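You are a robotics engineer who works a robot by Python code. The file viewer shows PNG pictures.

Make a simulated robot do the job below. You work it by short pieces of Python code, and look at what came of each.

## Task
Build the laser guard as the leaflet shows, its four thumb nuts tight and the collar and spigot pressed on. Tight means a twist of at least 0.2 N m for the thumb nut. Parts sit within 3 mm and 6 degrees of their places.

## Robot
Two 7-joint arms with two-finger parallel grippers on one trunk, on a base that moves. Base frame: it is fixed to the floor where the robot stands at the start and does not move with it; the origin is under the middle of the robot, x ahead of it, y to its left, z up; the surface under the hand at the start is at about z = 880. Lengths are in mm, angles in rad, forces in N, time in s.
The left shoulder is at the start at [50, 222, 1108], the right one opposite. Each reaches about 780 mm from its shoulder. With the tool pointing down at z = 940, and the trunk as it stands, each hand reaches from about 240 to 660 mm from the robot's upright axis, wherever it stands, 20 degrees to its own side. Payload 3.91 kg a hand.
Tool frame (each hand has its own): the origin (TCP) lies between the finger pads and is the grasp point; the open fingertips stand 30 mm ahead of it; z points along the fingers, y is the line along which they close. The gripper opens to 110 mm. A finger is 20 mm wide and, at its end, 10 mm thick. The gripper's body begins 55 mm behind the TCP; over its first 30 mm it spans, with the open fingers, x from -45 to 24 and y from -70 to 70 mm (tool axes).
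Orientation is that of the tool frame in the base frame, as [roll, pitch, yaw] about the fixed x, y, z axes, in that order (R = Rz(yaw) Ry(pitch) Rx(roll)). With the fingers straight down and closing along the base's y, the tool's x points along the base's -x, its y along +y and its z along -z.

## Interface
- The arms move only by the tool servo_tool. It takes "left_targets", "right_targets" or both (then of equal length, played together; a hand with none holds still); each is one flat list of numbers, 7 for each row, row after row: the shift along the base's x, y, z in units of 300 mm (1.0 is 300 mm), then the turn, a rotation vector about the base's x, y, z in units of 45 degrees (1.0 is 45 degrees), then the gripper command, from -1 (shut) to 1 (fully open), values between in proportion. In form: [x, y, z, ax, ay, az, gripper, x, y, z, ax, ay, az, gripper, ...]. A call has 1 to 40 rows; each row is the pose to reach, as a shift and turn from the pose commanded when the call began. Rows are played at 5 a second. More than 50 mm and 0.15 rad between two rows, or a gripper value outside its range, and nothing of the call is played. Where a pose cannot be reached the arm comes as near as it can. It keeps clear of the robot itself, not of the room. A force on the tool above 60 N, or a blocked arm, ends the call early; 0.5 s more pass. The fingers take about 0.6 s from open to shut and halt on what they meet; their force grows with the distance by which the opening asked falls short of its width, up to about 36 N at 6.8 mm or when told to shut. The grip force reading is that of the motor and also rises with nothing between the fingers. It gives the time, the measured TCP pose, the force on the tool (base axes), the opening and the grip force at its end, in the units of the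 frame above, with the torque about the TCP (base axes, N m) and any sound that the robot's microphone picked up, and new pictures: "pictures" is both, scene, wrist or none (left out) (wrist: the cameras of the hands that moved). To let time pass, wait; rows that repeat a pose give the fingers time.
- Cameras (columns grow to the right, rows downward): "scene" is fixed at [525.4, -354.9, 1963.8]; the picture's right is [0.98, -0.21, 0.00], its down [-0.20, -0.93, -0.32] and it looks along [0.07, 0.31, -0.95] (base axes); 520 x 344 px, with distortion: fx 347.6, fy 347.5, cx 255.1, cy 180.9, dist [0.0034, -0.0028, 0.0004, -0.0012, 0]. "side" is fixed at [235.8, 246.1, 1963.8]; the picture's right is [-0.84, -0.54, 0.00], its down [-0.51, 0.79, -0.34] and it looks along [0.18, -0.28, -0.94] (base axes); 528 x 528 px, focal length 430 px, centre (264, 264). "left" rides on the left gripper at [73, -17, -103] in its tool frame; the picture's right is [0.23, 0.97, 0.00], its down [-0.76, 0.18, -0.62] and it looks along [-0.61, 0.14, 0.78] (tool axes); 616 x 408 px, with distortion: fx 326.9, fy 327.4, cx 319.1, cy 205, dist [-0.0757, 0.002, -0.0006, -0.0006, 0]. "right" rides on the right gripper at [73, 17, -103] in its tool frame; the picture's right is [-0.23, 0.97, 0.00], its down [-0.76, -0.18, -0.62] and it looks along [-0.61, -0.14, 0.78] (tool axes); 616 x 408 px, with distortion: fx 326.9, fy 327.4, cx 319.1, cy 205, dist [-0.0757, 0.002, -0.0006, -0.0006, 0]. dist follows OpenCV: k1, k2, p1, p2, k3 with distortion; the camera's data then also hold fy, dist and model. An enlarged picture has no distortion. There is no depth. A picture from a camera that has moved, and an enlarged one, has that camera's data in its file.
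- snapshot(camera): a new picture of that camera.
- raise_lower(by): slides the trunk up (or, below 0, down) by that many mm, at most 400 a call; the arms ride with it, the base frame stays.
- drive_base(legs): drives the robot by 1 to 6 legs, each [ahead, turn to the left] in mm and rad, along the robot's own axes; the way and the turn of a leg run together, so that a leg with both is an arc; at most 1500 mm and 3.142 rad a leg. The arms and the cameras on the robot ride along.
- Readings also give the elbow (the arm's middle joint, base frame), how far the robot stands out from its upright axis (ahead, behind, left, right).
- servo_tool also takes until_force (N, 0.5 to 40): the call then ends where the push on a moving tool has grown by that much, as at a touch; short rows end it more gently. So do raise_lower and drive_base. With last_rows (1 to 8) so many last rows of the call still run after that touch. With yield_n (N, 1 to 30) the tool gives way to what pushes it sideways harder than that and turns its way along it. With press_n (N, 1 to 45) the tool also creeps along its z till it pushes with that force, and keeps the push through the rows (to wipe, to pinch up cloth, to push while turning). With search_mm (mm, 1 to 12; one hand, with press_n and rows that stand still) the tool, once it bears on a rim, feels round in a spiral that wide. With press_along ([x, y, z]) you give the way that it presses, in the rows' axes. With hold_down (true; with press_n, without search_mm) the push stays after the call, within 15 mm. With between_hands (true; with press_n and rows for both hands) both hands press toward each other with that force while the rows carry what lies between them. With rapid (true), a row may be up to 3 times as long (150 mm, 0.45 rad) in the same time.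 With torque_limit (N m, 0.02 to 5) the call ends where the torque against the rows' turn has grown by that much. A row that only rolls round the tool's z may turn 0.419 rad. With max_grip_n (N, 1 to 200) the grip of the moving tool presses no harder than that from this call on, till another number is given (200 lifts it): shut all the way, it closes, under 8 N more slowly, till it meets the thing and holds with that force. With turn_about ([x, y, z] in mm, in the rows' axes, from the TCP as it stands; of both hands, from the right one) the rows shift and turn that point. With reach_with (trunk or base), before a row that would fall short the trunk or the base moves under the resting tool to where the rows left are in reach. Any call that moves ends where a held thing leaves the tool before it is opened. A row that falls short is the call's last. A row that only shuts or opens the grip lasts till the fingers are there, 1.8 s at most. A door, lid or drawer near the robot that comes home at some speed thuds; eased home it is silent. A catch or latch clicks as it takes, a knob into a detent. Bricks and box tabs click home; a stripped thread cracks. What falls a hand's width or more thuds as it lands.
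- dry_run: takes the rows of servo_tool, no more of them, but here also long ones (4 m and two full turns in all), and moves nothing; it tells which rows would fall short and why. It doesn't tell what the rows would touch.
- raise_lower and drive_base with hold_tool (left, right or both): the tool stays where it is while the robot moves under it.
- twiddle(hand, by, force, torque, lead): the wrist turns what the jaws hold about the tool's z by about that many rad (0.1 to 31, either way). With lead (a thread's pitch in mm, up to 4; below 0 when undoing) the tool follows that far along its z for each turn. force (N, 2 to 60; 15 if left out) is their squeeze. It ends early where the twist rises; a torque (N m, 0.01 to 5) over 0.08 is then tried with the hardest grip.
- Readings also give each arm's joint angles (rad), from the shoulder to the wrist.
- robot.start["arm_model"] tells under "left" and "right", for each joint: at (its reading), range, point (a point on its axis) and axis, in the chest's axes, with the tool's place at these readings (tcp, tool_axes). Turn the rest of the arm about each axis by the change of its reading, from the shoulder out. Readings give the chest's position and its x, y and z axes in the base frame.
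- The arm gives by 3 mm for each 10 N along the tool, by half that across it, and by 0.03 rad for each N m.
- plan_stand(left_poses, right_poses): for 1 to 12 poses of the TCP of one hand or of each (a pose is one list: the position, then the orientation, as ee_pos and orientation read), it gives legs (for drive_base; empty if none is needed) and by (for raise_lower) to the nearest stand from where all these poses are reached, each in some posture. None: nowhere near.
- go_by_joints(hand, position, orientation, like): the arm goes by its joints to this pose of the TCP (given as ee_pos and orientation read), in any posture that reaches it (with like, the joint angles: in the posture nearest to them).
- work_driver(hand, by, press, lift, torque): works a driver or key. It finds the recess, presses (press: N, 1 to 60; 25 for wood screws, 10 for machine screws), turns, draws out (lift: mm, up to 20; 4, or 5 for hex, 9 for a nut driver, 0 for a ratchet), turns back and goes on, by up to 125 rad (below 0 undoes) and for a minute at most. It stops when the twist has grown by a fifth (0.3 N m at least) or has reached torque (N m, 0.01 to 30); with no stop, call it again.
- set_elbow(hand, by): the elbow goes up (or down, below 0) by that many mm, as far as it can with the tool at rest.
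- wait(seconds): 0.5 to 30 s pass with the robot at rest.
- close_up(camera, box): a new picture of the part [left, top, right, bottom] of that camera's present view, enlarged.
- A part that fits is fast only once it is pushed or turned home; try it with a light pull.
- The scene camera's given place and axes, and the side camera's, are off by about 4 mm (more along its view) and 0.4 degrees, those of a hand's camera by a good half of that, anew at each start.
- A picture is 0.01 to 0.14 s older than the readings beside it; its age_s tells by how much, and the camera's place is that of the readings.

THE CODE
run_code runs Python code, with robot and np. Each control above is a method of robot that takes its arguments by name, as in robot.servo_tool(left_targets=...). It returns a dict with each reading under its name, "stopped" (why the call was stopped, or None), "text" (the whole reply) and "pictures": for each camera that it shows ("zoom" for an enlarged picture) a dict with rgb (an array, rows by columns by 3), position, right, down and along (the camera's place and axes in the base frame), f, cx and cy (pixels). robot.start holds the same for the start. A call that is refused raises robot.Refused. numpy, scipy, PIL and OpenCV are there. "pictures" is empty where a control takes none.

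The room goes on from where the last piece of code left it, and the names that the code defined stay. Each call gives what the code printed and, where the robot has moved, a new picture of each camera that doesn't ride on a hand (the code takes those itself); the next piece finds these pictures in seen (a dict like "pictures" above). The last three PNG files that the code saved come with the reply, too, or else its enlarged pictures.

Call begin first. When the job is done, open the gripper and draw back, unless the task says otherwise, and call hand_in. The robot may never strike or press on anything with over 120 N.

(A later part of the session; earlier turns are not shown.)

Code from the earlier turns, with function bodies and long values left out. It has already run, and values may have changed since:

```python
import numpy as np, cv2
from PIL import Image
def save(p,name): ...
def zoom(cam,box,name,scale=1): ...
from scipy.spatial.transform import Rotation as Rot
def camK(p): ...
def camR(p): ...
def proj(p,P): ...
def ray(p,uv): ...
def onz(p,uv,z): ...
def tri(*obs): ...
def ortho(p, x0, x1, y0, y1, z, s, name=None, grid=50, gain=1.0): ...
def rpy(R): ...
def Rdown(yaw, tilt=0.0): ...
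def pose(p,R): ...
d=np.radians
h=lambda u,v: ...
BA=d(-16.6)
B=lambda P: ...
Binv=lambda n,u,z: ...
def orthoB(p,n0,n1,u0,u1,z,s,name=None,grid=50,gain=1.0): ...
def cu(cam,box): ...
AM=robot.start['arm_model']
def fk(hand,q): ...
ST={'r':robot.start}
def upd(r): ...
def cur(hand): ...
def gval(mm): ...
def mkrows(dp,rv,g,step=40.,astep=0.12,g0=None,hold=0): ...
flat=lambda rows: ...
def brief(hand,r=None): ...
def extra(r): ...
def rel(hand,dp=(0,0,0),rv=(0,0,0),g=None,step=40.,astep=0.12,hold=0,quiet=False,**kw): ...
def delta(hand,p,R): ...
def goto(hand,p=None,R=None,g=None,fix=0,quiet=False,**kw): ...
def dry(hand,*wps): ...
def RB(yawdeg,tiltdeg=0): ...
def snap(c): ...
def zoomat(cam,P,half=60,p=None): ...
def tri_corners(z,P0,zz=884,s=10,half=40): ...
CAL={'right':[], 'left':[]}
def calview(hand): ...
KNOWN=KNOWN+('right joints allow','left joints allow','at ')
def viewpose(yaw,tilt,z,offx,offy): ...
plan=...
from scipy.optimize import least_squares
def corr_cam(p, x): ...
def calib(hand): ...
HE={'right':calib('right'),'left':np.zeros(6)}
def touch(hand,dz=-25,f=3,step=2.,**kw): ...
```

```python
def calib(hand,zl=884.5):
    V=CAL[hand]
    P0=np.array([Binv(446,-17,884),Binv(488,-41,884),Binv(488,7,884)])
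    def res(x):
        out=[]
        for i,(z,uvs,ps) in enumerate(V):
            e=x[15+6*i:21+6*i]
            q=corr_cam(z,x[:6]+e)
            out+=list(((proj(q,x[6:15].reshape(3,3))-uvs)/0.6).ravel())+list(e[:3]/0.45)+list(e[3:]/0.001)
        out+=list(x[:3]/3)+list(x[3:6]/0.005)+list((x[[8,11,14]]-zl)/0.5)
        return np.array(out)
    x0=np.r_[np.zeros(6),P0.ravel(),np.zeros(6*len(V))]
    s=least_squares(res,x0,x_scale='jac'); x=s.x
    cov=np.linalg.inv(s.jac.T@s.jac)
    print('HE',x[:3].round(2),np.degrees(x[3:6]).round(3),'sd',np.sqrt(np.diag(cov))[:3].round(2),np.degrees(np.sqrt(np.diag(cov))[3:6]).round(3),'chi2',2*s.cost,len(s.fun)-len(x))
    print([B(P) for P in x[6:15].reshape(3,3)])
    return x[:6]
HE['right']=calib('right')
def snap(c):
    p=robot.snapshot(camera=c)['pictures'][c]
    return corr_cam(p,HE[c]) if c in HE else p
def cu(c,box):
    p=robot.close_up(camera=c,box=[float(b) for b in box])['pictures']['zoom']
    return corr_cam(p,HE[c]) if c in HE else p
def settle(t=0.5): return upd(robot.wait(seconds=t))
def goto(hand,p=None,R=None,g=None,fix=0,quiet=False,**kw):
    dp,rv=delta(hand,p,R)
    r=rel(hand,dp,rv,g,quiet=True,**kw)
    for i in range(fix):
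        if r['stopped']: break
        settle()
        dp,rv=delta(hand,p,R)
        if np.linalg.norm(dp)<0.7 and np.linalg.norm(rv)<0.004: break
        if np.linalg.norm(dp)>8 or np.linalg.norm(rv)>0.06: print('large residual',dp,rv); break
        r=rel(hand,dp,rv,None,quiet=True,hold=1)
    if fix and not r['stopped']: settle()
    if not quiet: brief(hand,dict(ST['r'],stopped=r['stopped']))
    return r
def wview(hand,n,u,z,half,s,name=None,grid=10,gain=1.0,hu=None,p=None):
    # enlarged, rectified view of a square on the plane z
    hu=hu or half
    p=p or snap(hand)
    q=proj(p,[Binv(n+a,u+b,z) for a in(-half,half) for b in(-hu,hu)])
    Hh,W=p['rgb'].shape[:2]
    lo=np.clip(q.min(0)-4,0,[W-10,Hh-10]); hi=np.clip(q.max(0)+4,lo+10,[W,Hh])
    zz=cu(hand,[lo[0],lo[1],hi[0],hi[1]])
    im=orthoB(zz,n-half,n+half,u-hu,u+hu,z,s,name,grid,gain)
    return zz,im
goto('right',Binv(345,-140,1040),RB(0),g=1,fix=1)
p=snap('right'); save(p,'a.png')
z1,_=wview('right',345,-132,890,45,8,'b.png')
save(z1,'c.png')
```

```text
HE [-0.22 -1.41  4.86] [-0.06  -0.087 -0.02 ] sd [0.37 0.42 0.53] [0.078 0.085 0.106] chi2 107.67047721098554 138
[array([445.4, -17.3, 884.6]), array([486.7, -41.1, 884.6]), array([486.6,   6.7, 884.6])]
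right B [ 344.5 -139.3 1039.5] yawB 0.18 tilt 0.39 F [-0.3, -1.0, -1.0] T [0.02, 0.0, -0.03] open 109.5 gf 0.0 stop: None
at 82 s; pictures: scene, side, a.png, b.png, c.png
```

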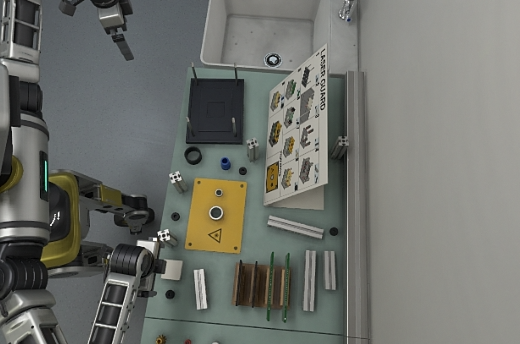

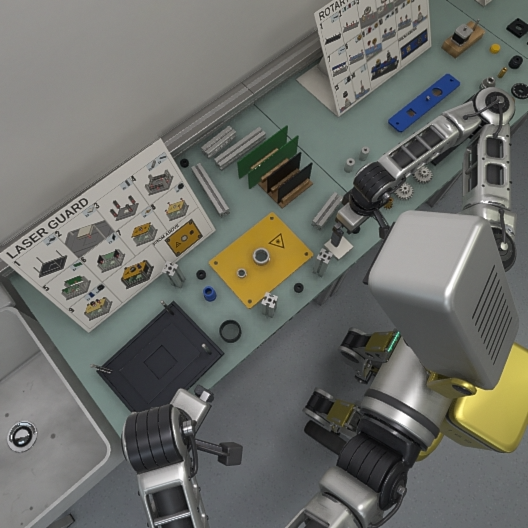

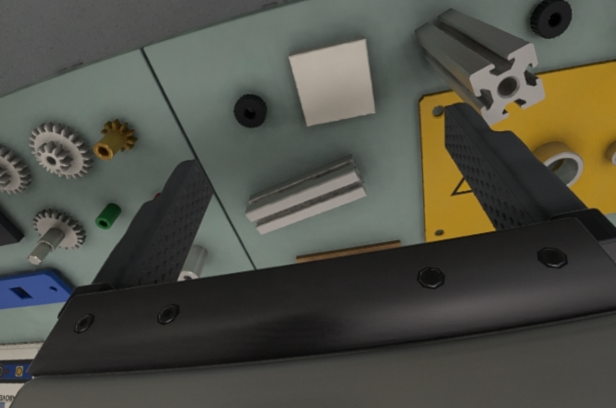

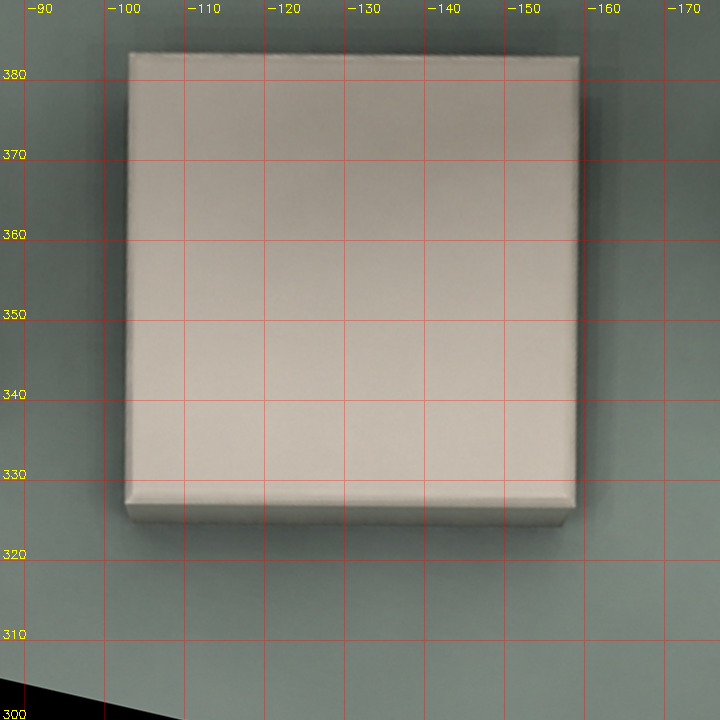

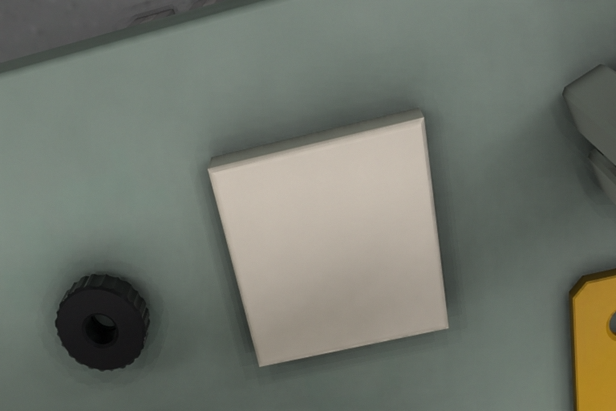

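```python
def ik(hand,P,R,stand,q0=None,seeds=6,cz=1206):
    n0,u0,phi=stand; Rb=Rot.from_euler('z',BA+d(phi)).as_matrix(); c=Binv(n0,u0,cz)
    Pl=Rb.T@(P-c); Rl=Rb.T@R
    rg=np.array(AM[hand]['range']); lo,hi=rg[:,0]+0.03,rg[:,1]-0.03
    rng=np.random.default_rng(0); best=None
    for s in range(seeds):
        q=np.array(q0 if q0 is not None else AM[hand]['at'],float)
        if s: q=q+rng.normal(size=7)*0.4; q[6]=rng.uniform(-2.8,2.8)
        q=np.clip(q,lo,hi)
        for it in range(60):
            p,Rr,pts,axs=fk(hand,q)
            e=np.r_[(Pl-p)/200,Rot.from_matrix(Rl@Rr.T).as_rotvec()]
            if np.linalg.norm(e)<1e-3: break
            J=np.r_[np.cross(axs,p-pts).T/200,axs.T]
            free=np.ones(7,bool)
            for k in range(2):
                Jf=J*free; dq=Jf.T@np.linalg.solve(Jf@Jf.T+0.003*np.eye(6),e)
                free&=~(((q<=lo)&(dq<0))|((q>=hi)&(dq>0)))
            q=np.clip(q+dq*min(1,0.4/(abs(dq).max()+1e-9)),lo,hi)
        er=np.linalg.norm(e)
        if best is None or er<best[0]: best=(er,q,pts@Rb.T+c)
        if er<1e-3: break
    return best
T={'tile':(354,-131,915,0),'railS1':(447,-178,915,10),'nut4':(358,-200,912,0),'blk1':(555,-150,960,-90),'grn2':(695,-150,960,-90),'railL2':(768,-125,915,-90),'railS2':(826,-92,915,-90),'nutfar':(838,25,912,0),'railL1':(718,28,915,0),'post1':(350,-48,980,0),'post2':(350,130,980,0),'post3':(560,258,980,0),'lid':(462,53,920,0),
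'NR':(357,307,1130,0),'FR':(497,318,1130,0),'NL':(342,507,1130,0),'FL':(482,518,1130,0),'FLlo':(482,518,990,0),'NRlo':(357,307,990,0),'postfar':(842,285,995,-90)}
for stand in [(80,150,0),(80,150,25),(80,150,45),(100,200,40),(120,200,50)]:
    print(stand,' '.join(k+('' if ik('right',Binv(*v[:3]),RB(v[3]),stand,seeds=3)[0]<2e-3 else '(NO)') for k,v in T.items()))
```

```text
(80, 150, 0) tile railS1 nut4 blk1 grn2 railL2(NO) railS2(NO) nutfar(NO) railL1(NO) post1(NO) post2 post3 lid NR FR NL(NO) FL(NO) FLlo(NO) NRlo postfar(NO)
(80, 150, 25) tile(NO) railS1 nut4 blk1 grn2 railL2 railS2(NO) nutfar(NO) railL1 post1(NO) post2(NO) post3 lid NR FR NL(NO) FL(NO) FLlo(NO) NRlo postfar(NO)
(80, 150, 45) tile(NO) railS1 nut4 blk1 grn2 railL2 railS2 nutfar railL1 post1(NO) post2(NO) post3 lid(NO) NR FR NL FL FLlo NRlo postfar(NO)
(100, 200, 40) tile railS1(NO) nut4(NO) blk1 grn2 railL2 railS2 nutfar railL1 post1(NO) post2(NO) post3 lid(NO) NR FR NL FL FLlo NRlo postfar(NO)
(120, 200, 50) tile(NO) railS1(NO) nut4 blk1 grn2 railL2 railS2 nutfar railL1 post1(NO) post2(NO) post3 lid(NO) NR FR NL FL FLlo NRlo(NO) postfar
at 82 s; pictures: none, as the robot has not moved
```

```python
def stand():
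    x,y,hd=ST['r']['robot x, y, heading']; b=B(np.array([x,y,0.])); return b[0],b[1],round(np.degrees(hd-BA),1)
def drive(*legs):
    r=upd(robot.drive_base(legs=[[float(a),float(d(b))] for a,b in legs])); extra(r); settle(); print('stand',stand(),'stop:',r['stopped']); return r
def face(phi): return drive((0,phi-stand()[2]))
goto('right',Binv(380,-90,1150),RB(0))
drive((0,56.3),(136,0),(0,-22.9))
brief('right'); brief('left')
save(snap('right'),'a.png')
```

```text
right B [ 379.6  -89.2 1151.2] yawB -0.11 tilt 0.21 F [-1.1, 0.6, 0.8] T [0.02, 0.01, -0.01] open 109.5 gf 0.0 stop: None
stand (np.float64(42.1), np.float64(129.5), np.float64(49.7)) stop: None
right B [ 407.9  264.3 1151.7] yawB 33.14 tilt 0.39 F [0.4, 0.4, 0.2] T [0.02, -0.02, -0.02] open 109.5 gf 0.0 stop: None
left B [1.2000e+00 5.9520e+02 1.2518e+03] yawB 53.42 tilt 0.29 F [-0.4, 0.2, -0.3] T [-0.04, 0.03, -0.01] open 110.2 gf 0.1 stop: None
at 89 s; pictures: scene, side, a.png
```

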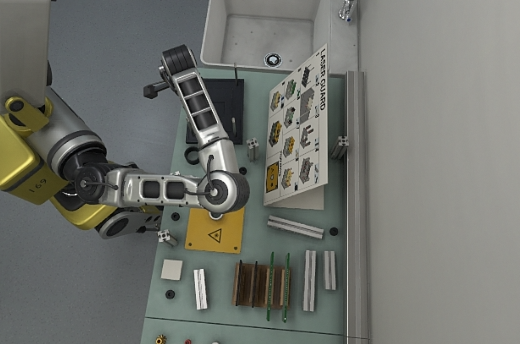

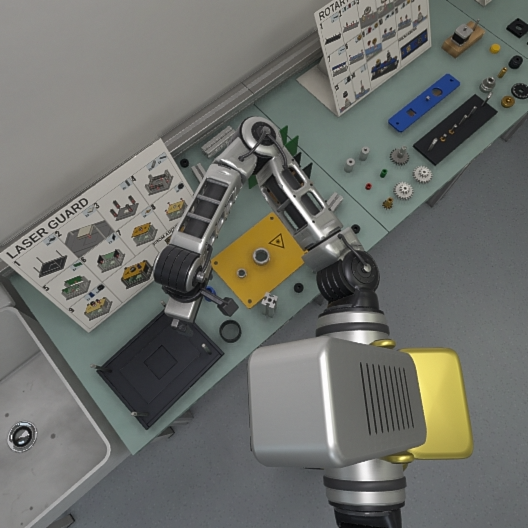

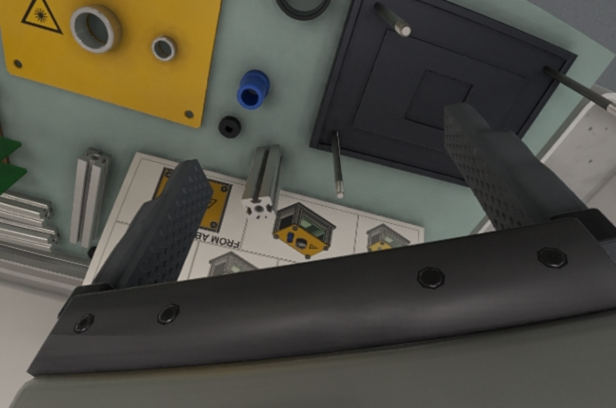

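```python
print('elbow',B(np.array(ST['r']['right_elbow'])))
goto('right',Binv(430,230,1150),RB(20),fix=0); settle()
z=zoomat('right',Binv(473,-17,884),70)
t=tri_corners(z,(473,-17),884.6); print(t[0].round(2) if t else None)
goto('right',Binv(385,400,1075),RB(15),fix=0); settle()
pA=snap('right'); save(pA,'a.png')
zA,_=wview('right',417,413,898,110,4.5,'b.png',gain=1.8,hu=140,grid=20)
print('elbow',B(np.array(ST['r']['right_elbow'])))
```

```text
elbow [ 529.8    8.5 1286.6]
right B [ 430.6  229.9 1150.5] yawB 19.79 tilt 0.09 F [-0.6, 0.2, 0.0] T [0.0, 0.0, -0.01] open 109.5 gf 0.0 stop: None
[[445.11 -16.35]
 [486.35 -39.94]
 [486.15   7.67]]
right B [ 383.8  399.4 1073.8] yawB 14.96 tilt 0.35 F [0.0, -1.2, -1.0] T [-0.01, 0.0, 0.01] open 109.5 gf 0.1 stop: None
elbow [ 507.1  139.2 1273.3]
at 92 s; pictures: scene, side, a.png, b.png
```

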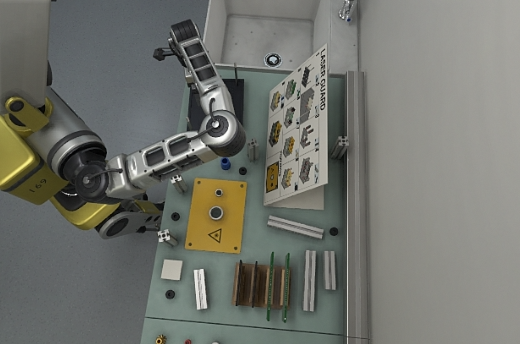

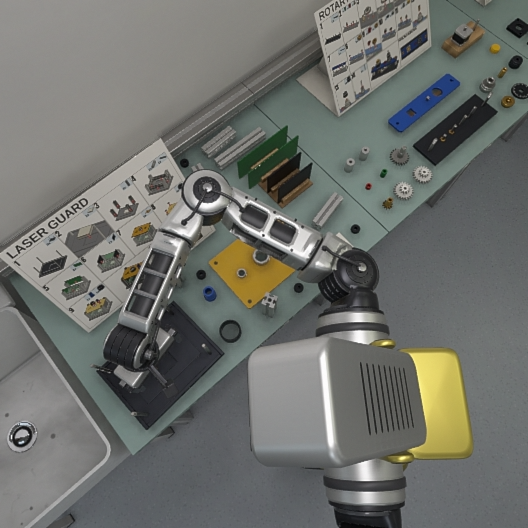

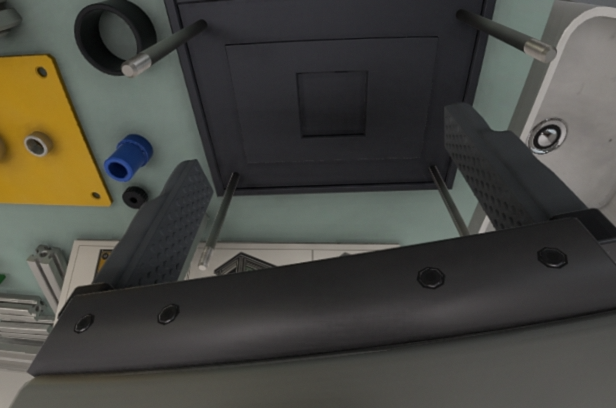

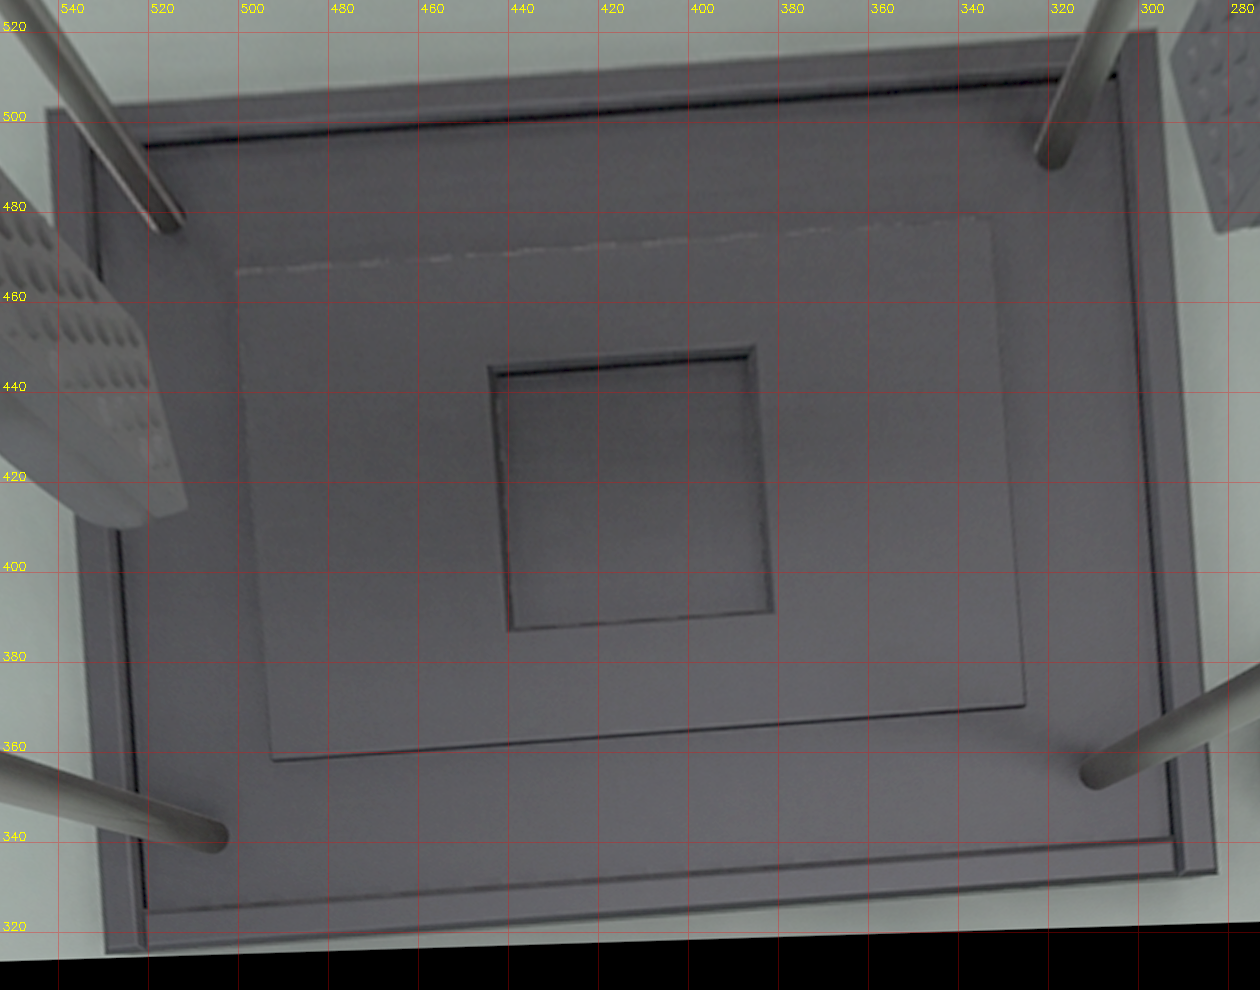

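```python
def montage(ims,name,cols=4):
    Hh=max(i.shape[0] for i in ims);W=max(i.shape[1] for i in ims); rows=int(np.ceil(len(ims)/cols))
    M=np.zeros((rows*(Hh+4),cols*(W+4),3),np.uint8)
    for k,i in enumerate(ims):
        r,c=divmod(k,cols); M[r*(Hh+4):r*(Hh+4)+i.shape[0],c*(W+4):c*(W+4)+i.shape[1]]=i
    Image.fromarray(M).save(name)
BC=np.array([418.3,412.8]); BY=3.8
def BP(a,b,z=None):
    # base-plate axes (a away from the robot, b to the left) -> bench n,u
    c,s=np.cos(d(BY)),np.sin(d(BY)); q=BC+np.array([c*a-s*b,s*a+c*b])
    return q if z is None else Binv(q[0],q[1],z)
STUD={'NR':(-70,-100),'FR':(70,-100),'NL':(-70,100),'FL':(70,100)}
ims=[];pk=[];SV=[]
for (n,u,z,yaw) in [(385,410,1150,15),(417,450,1150,-75),(430,385,1150,100)]:
    print(dry('right',(Binv(n,u,z),RB(yaw))))
    if yaw==100: goto('right',Binv(n,u,z),RB(15),quiet=True)
    r=goto('right',Binv(n,u,z),RB(yaw)); settle()
    p=snap('right')
    for k,v in STUD.items():
        q=BP(*v); zz,im=wview('right',round(q[0]),round(q[1]),1017,12,12,None,grid=5,p=p); ims.append(im); SV.append((k,zz))
    zz,im=wview('right',418,413,898,40,6,None,grid=10,gain=2,p=p); pk.append(im); SV.append(('pk',zz))
montage(ims,'a.png'); montage(pk,'b.png',3)
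print({k:BP(*v).round(1) for k,v in STUD.items()})
```

```text
every row is in reach
right B [ 385.   410.2 1151.6] yawB 15.02 tilt 0.15 F [0.0, 0.9, 0.1] T [0.01, 0.03, 0.02] open 109.5 gf 0.1 stop: None
every row is in reach
right B [ 418.2  449.7 1148.5] yawB -74.99 tilt 0.23 F [0.2, -0.8, 0.5] T [-0.03, 0.0, -0.02] open 109.5 gf 0.1 stop: None
every row is in reach
right B [ 432.2  385.8 1151.9] yawB 99.88 tilt 0.29 F [-0.5, -0.5, 0.2] T [0.0, 0.01, 0.02] open 109.5 gf 0.2 stop: None
{'NR': array([355.1, 308.4]), 'FR': array([494.8, 317.7]), 'NL': array([341.8, 507.9]), 'FL': array([481.5, 517.2])}
at 104 s; pictures: scene, side, a.png, b.png
```

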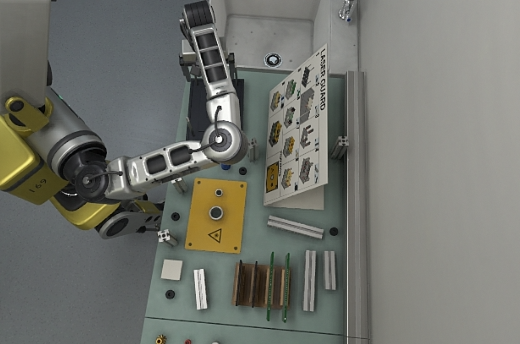

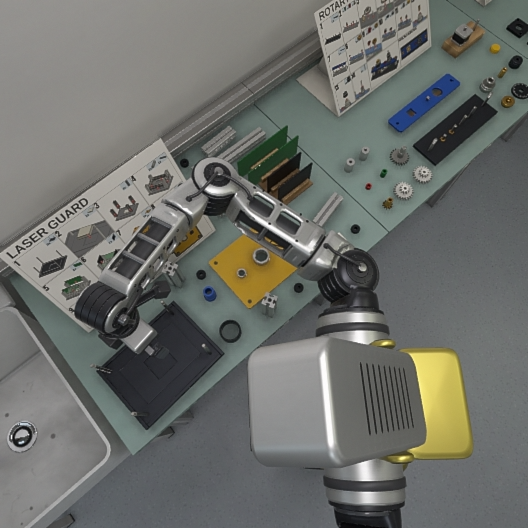

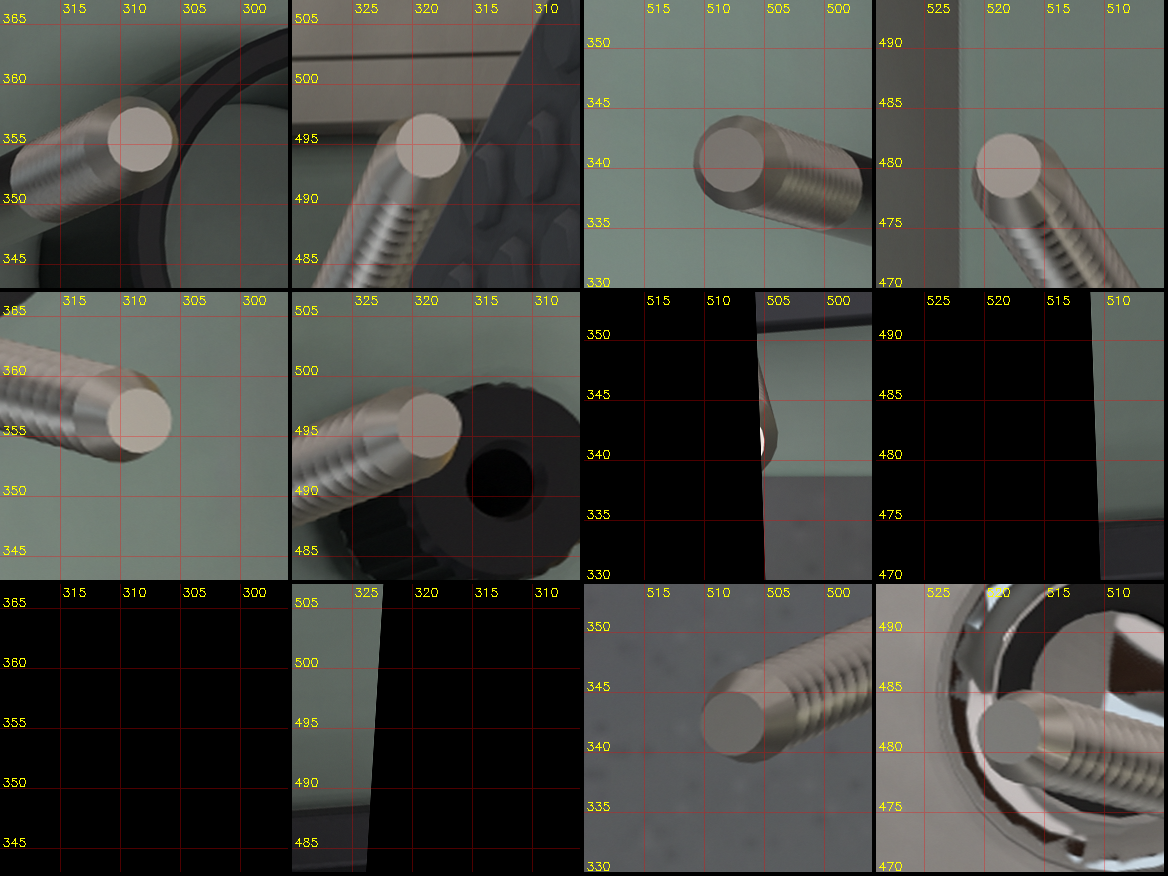

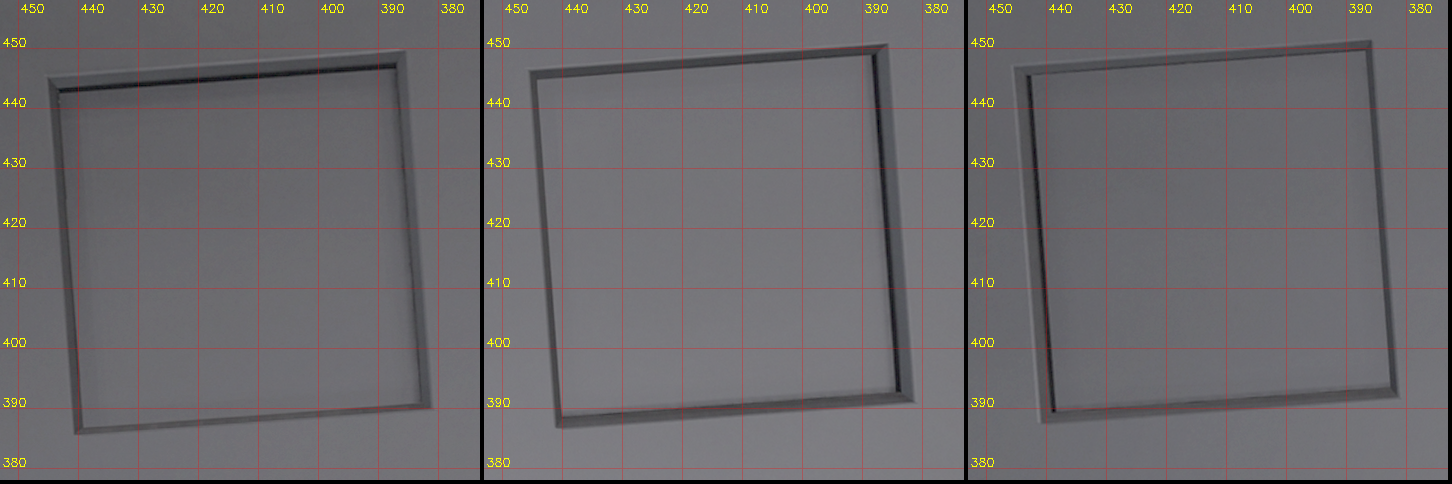

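```python
BC=np.array([418.6,413.15]); BY=4.23
goto('right',Binv(380,330,1150),RB(100))
face(8)
brief('right'); print(ST['r']['right_joint angles'])
print(dry('right',(Binv(354,-131,1080),RB(90)),(Binv(354,-131,915),RB(90))))
```

```text
right B [ 381.2  328.5 1148.9] yawB 100.17 tilt 0.29 F [0.1, -0.6, 0.1] T [0.0, 0.0, -0.02] open 109.5 gf 0.0 stop: None
stand (np.float64(38.1), np.float64(131.5), np.float64(7.9)) stop: None
right B [ 425.2   52.  1148.7] yawB 58.23 tilt 0.27 F [0.8, 0.5, -0.8] T [0.03, 0.03, 0.01] open 109.5 gf 0.0 stop: None
[1.887, 0.702, -1.475, 1.962, -1.23, 1.752, -2.716]
right hand would fall short: row 1, 2 (row 1: joint 6, 7 at its end (1 is at the shoulder); short by 105.0 mm and 0.279 rad; another posture of the arm reaches the last pose; with reach_with the robot looks for a place from which the rows are in reach)
at 107 s; pictures: scene, side
```

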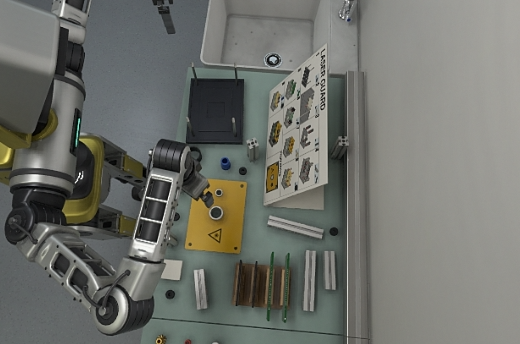

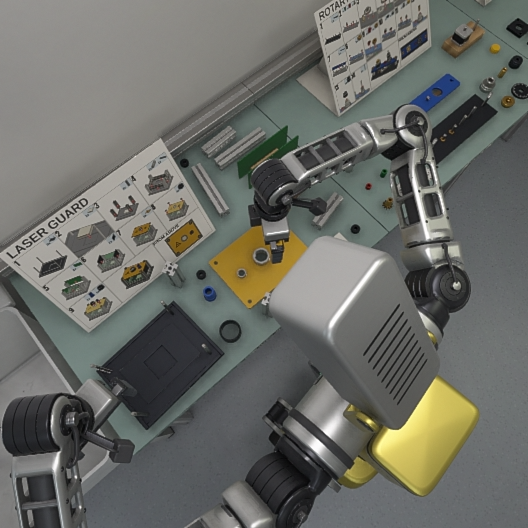

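```python
brief('left')
for cand in [((330,380,1180),-60,40),((350,350,1180),-50,45),((330,330,1180),-45,45)]:
    print(cand,dry('left',(Binv(*cand[0]),RB(cand[1],cand[2]))))
print(dry('right',(Binv(480,0,1120),RB(25))))
```

```text
left B [ 321.2  502.1 1250.3] yawB 11.41 tilt 0.23 F [0.8, 0.6, -0.6] T [0.01, 0.0, 0.03] open 110.2 gf 0.1 stop: None
((330, 380, 1180), -60, 40) left hand would fall short: row 1 (row 1: joint 6, 7 at its end (1 is at the shoulder); short by 12.0 mm and 0.122 rad; another posture of the arm reaches the last pose; with reach_with the robot looks for a place from which the rows are in reach)
((350, 350, 1180), -50, 45) left hand would fall short: row 1 (row 1: joint 7 at its end (1 is at the shoulder); short by 16.0 mm and 0.122 rad; another posture of the arm reaches the last pose; with reach_with the robot looks for a place from which the rows are in reach)
((330, 330, 1180), -45, 45) every row is in reach
every row is in reach
at 107 s; pictures: scene, side
```

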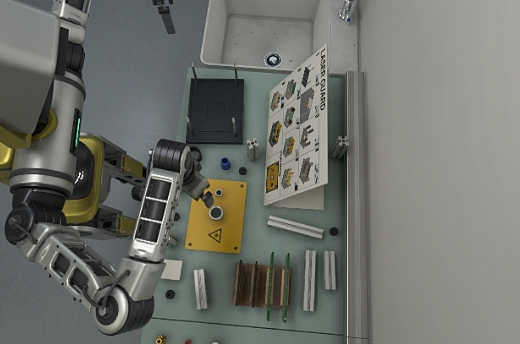

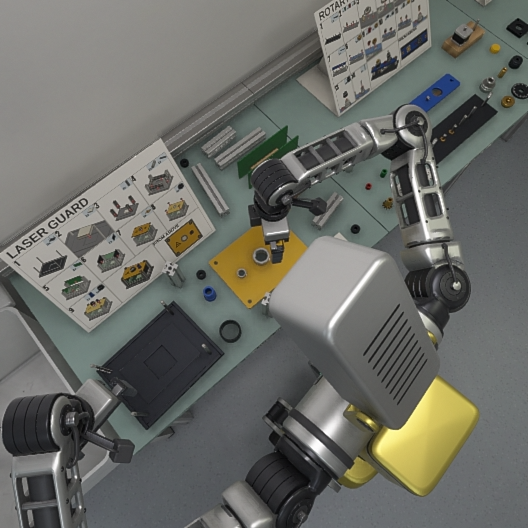

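```python
print(dry('left',(Binv(300,350,1300),RB(-45,45))))
goto('left',Binv(300,350,1300),RB(-45,45))
def toolview(p,hand,plane,name,s=3,lat=150,z0=-290,z1=50):
    P,R=cur(hand); ax=R[:,0] if plane=='x' else R[:,1]
    a=np.arange(-lat,lat,1/s); b=np.arange(z0,z1,1/s)
    Bb,A=np.meshgrid(b,a,indexing='ij')
    uv=proj(p,P+A.ravel()[:,None]*ax+Bb.ravel()[:,None]*R[:,2]).astype(np.float32)
    im=cv2.remap(np.asarray(p['rgb']).astype(np.uint8),uv[:,0].reshape(A.shape),uv[:,1].reshape(A.shape),cv2.INTER_CUBIC)
    ov=im.copy()
    for v in range(-lat+lat%25,lat,25): c=int((v+lat)*s); cv2.line(ov,(c,0),(c,im.shape[0]),(255,0,0),1)
    for v in range(z0+(-z0)%25,z1,25): c=int((v-z0)*s); cv2.line(ov,(0,c),(im.shape[1],c),(255,0,0),1)
    im=cv2.addWeighted(im,.7,ov,.3,0)
    for v in range(-lat+lat%25,lat,25): cv2.putText(im,str(v),(int((v+lat)*s)+2,12),0,0.4,(255,255,0),1)
    for v in range(z0+(-z0)%25,z1,25): cv2.putText(im,str(v),(2,int((v-z0)*s)-2),0,0.4,(255,255,0),1)
    if name: Image.fromarray(im).save(name)
    return im
ims=[]
for yaw,pl_,g in [(42,'x',1),(-48,'y',1),(-48,'y',gval(50))]:
    goto('right',Binv(490,130,1060),RB(yaw),g=g,hold=3); settle()
    p=snap('left'); P,R=cur('right'); q=proj(p,[P+R[:,2]*60,P-R[:,2]*300]); c=q.mean(0)
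    z=cu('left',[max(0,c[0]-150),max(0,q[:,1].min()-10),c[0]+150,q[:,1].max()+10])
    ims.append(toolview(z,'right',pl_,None,s=2.0,lat=125))
montage(ims,'a.png',3); save(p,'b.png')
```

```text
every row is in reach
left B [ 299.8  349.6 1300.4] yawB -45.03 tilt 45.15 F [-0.4, 0.4, -0.4] T [0.0, -0.01, -0.03] open 110.2 gf 0.0 stop: None
right B [ 489.8  130.2 1059.5] yawB 42.25 tilt 0.11 F [-0.5, 0.0, 0.3] T [0.01, 0.0, 0.03] open 109.5 gf 0.0 stop: None
right B [ 490.4  130.1 1059.6] yawB -48.52 tilt 0.12 F [-0.6, -0.7, -0.3] T [0.01, 0.0, 0.03] open 109.5 gf 0.1 stop: None
right B [ 490.4  130.1 1060. ] yawB -47.78 tilt 0.12 F [0.4, -0.5, 0.0] T [-0.01, 0.02, -0.01] open 49.6 gf 0.1 stop: None
at 118 s; pictures: scene, side, a.png, b.png
```

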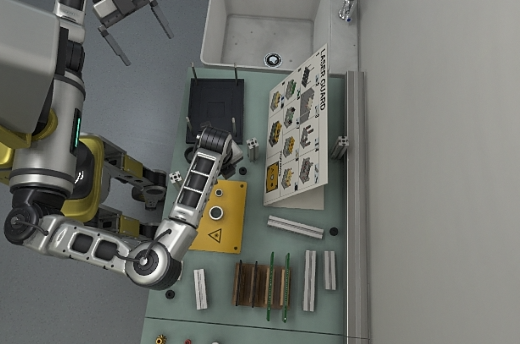

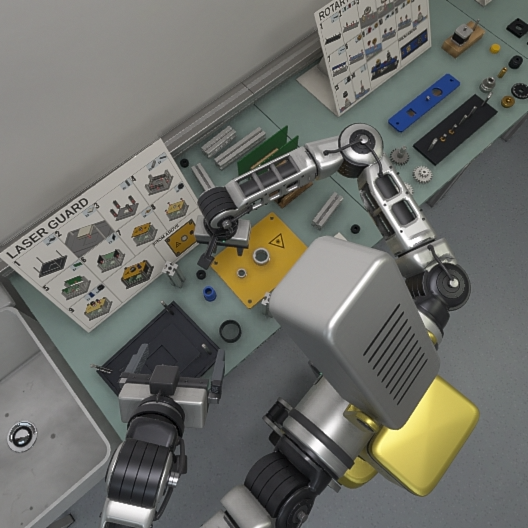

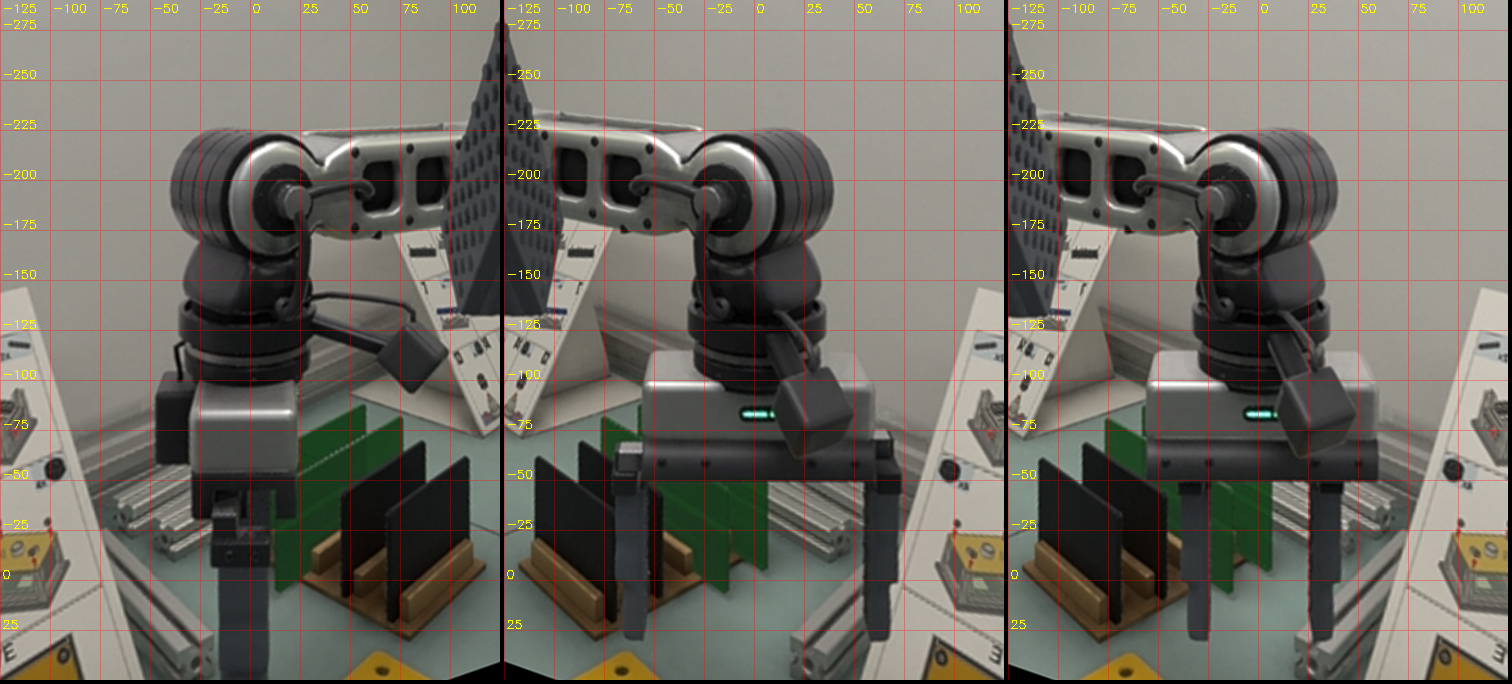

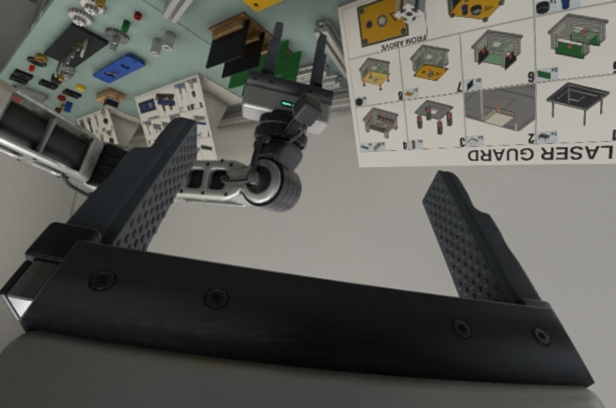

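```python
goto('left',Binv(250,480,1260),RB(10))
print(dry('right',(Binv(354,-131,1040),RB(0)),(Binv(354,-131,915),RB(0))))
print(dry('right',(Binv(354,-131,1040),RB(-90)),(Binv(354,-131,915),RB(-90))))
```

```text
>> left hand out of reach, approached as far as the arm can: row 11 (row 11: joint 1, 6 at its end (1 is at the shoulder); short by 4.0 mm and 0.035 rad)
left B [ 252.6  476.7 1261. ] yawB 8.89 tilt 0.80 F [0.3, -0.5, 0.1] T [-0.04, 0.0, 0.04] open 110.2 gf 0.0 stop: None
every row is in reach
every row is in reach
at 120 s; pictures: scene, side
```

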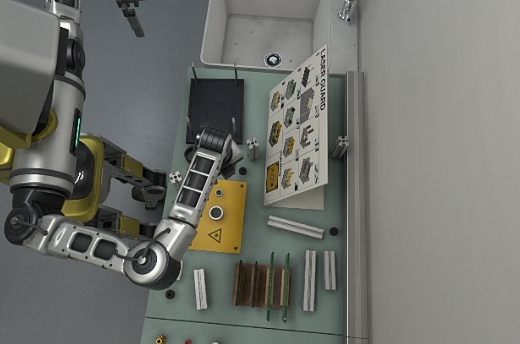

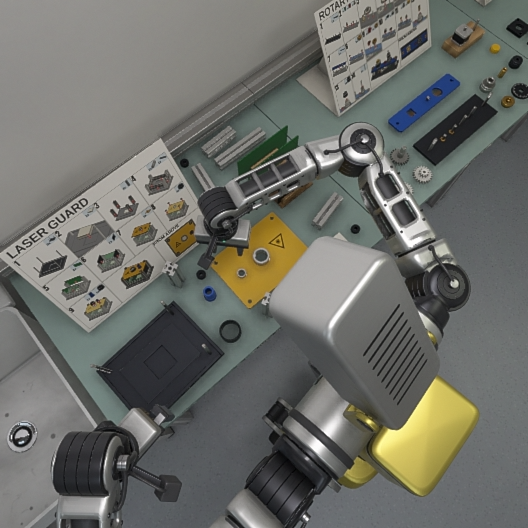

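```python
goto('right',Binv(354,-131,1060),RB(0),g=gval(72),fix=1)
p=snap('right')
_,i1=wview('right',354,-131,892,40,6,None,grid=10,p=p)
_,i2=wview('right',352,-48,990,30,8,None,grid=10,p=p)
_,i3=wview('right',358,-200,894,20,12,None,grid=5,p=p,gain=2)
montage([i1,i2,i3],'a.png',3)
```

```text
right B [ 353.4 -132.2 1059.7] yawB 0.01 tilt 0.23 F [-0.4, 0.1, 0.5] T [0.0, 0.0, -0.01] open 71.5 gf 0.0 stop: None
at 124 s; pictures: scene, side, a.png
```

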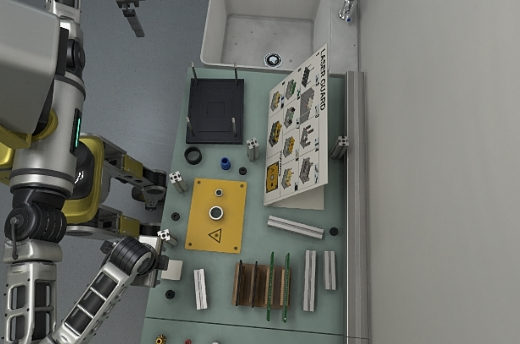

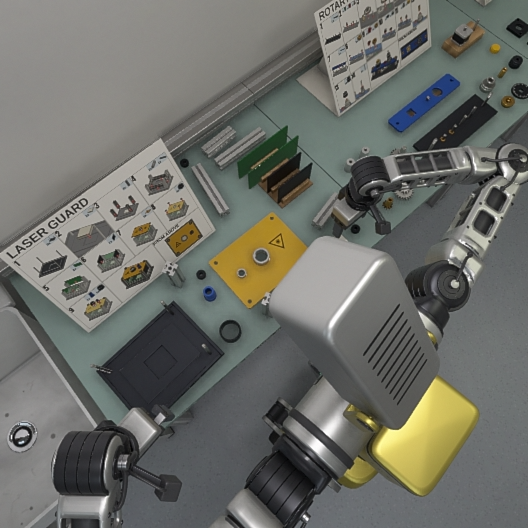

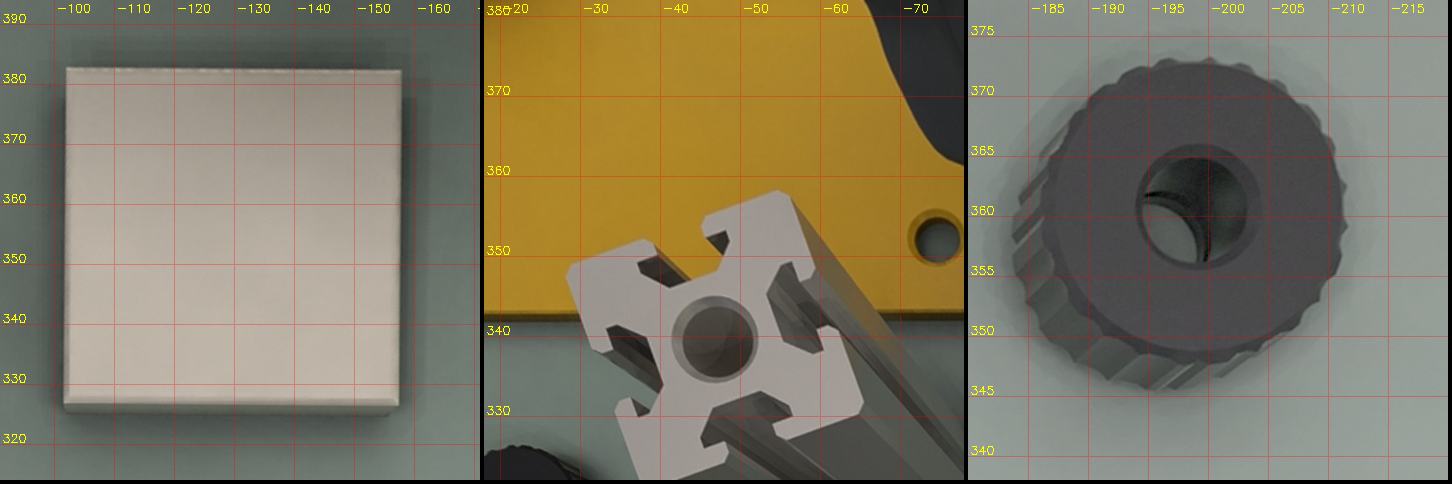

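```python
goto('right',Binv(354.6,-130.2,1000),RB(-0.6),fix=1)
goto('right',Binv(354.6,-130.2,926),RB(-0.6),fix=1,until_force=5,step=5)
goto('right',Binv(354.6,-130.0,916),RB(-0.6),fix=1,until_force=4,step=3)
def grip(hand,f=20,g=-1,n=6):
    r=rel(hand,g=g,hold=n,max_grip_n=f,quiet=True); settle(); brief(hand); return r
grip('right',20)
GP=cur('right')
rel('right',(0,0,30),step=10)
save(snap('right'),'a.png')
```

```text
right B [ 355.4 -132.   999.7] yawB -0.28 tilt 0.37 F [0.0, 0.0, 0.2] T [0.03, -0.01, 0.0] open 71.5 gf 0.1 stop: None
right B [ 354.3 -130.3  926.4] yawB -1.02 tilt 0.16 F [0.3, 0.6, -0.1] T [0.01, 0.01, -0.03] open 71.5 gf 0.0 stop: None
right B [ 355.1 -130.   914.8] yawB -0.51 tilt 0.39 F [0.2, -0.2, -0.1] T [0.01, 0.06, -0.03] open 71.5 gf 0.0 stop: None
right B [ 355.  -130.6  916.1] yawB -0.51 tilt 0.39 F [0.4, 0.4, 0.0] T [-0.01, 0.0, -0.01] open 55.5 gf 17.3 stop: None
right B [ 354.6 -130.2  946.5] yawB -0.51 tilt 0.39 F [-1.0, 0.1, -1.4] T [0.01, -0.02, 0.0] open 55.5 gf 17.9 stop: None
at 138 s; pictures: scene, side, a.png
```

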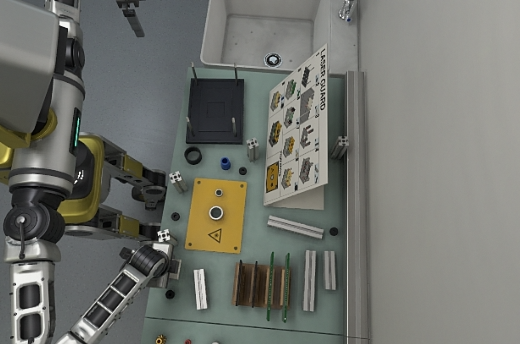

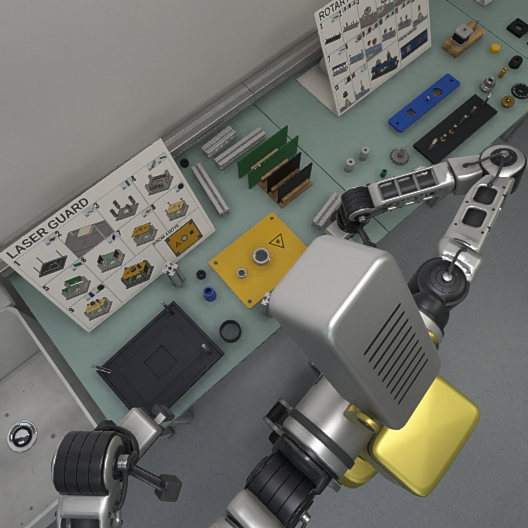

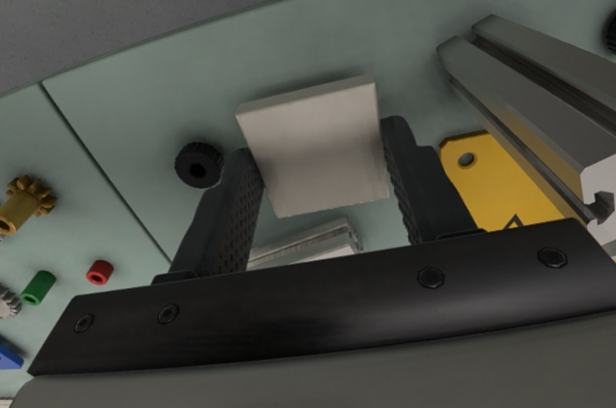

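```python
def tortho(p,hand,zt,x0,x1,y0,y1,s,grid=5,gain=1.0,ps=None):
    # plane z=zt of the tool frame; picture up = -x (ahead), left = +y
    P,R=ps or cur(hand)
    X,Y=np.meshgrid(x0+np.arange(int((x1-x0)*s))/s,y1-np.arange(int((y1-y0)*s))/s,indexing='ij')
    uv=proj(p,P+np.stack([X.ravel(),Y.ravel(),np.full(X.size,zt)],1)@R.T).astype(np.float32)
    im=cv2.remap(np.asarray(p['rgb']).astype(np.uint8),uv[:,0].reshape(X.shape),uv[:,1].reshape(X.shape),cv2.INTER_CUBIC)
    if gain!=1.0: im=(255*(im/255.)**(1/gain)).astype(np.uint8)
    if grid:
        ov=im.copy(); xs=np.arange(np.ceil(x0/grid)*grid,x1,grid); ys=np.arange(np.ceil(y0/grid)*grid,y1,grid)
        for v in xs: c=int(round((v-x0)*s)); cv2.line(ov,(0,c),(im.shape[1],c),(255,0,0) if v else (0,255,255),1)
        for v in ys: c=int(round((y1-v)*s)); cv2.line(ov,(c,0),(c,im.shape[0]),(255,0,0) if v else (0,255,255),1)
        im=cv2.addWeighted(im,.7,ov,.3,0)
        for v in xs: cv2.putText(im,'%d'%v,(2,int((v-x0)*s)-2),0,0.4,(255,255,0),1)
        for v in ys: cv2.putText(im,'%d'%v,(int((y1-v)*s)+2,12),0,0.4,(255,255,0),1)
    return im
def tview(hand,zt,x0,x1,y0,y1,s,grid=5,gain=1.0,name=None):
    p=snap(hand); P,R=cur(hand)
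    q=proj(p,[P+R@np.array([x,y,zt]) for x in(x0,x1) for y in(y0,y1)])
    Hh,W=p['rgb'].shape[:2]
    lo=np.clip(q.min(0)-4,0,[W-10,Hh-10]); hi=np.clip(q.max(0)+4,lo+10,[W,Hh])
    zz=cu(hand,[lo[0],lo[1],hi[0],hi[1]])
    im=tortho(zz,hand,zt,x0,x1,y0,y1,s,grid,gain)
    if name: Image.fromarray(im).save(name)
    return zz,im
goto('right',Binv(360,-132,1060),RB(0))
goto('right',Binv(430,30,1110),RB(-35))
face(50)
print(dry('right',(BP(0,0,1100),RB(BY)),(BP(0,0,930),RB(BY))))
goto('right',BP(0,0,1100),RB(BY)); settle()
goto('right',BP(0,0,955),RB(BY),fix=1)
_,i1=tview('right',24,-40,40,-40,40,7,10)
_,i2=wview('right',418,413,898,60,4.67,None,grid=10,gain=2,hu=90)
montage([i1,i2],'a.png',2)
```

```text
right B [ 362.  -132.5 1060.4] yawB -0.05 tilt 0.32 F [-0.6, -0.4, -2.0] T [-0.02, -0.02, 0.01] open 55.5 gf 17.8 stop: None
right B [ 428.8   30.9 1110.5] yawB -34.94 tilt 0.52 F [0.0, 0.4, -2.0] T [-0.05, 0.02, 0.02] open 55.5 gf 17.5 stop: None
stand (np.float64(45.5), np.float64(129.9), np.float64(50.1)) stop: None
every row is in reach
right B [ 418.5  411.3 1101.3] yawB 4.59 tilt 0.15 F [-0.3, -0.3, -1.7] T [-0.02, 0.02, 0.0] open 55.5 gf 18.0 stop: None
right B [417.1 412.8 954.6] yawB 4.19 tilt 0.56 F [0.6, 0.1, -1.3] T [0.05, -0.03, 0.0] open 55.5 gf 17.9 stop: None
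at 148 s; pictures: scene, side, a.png
```

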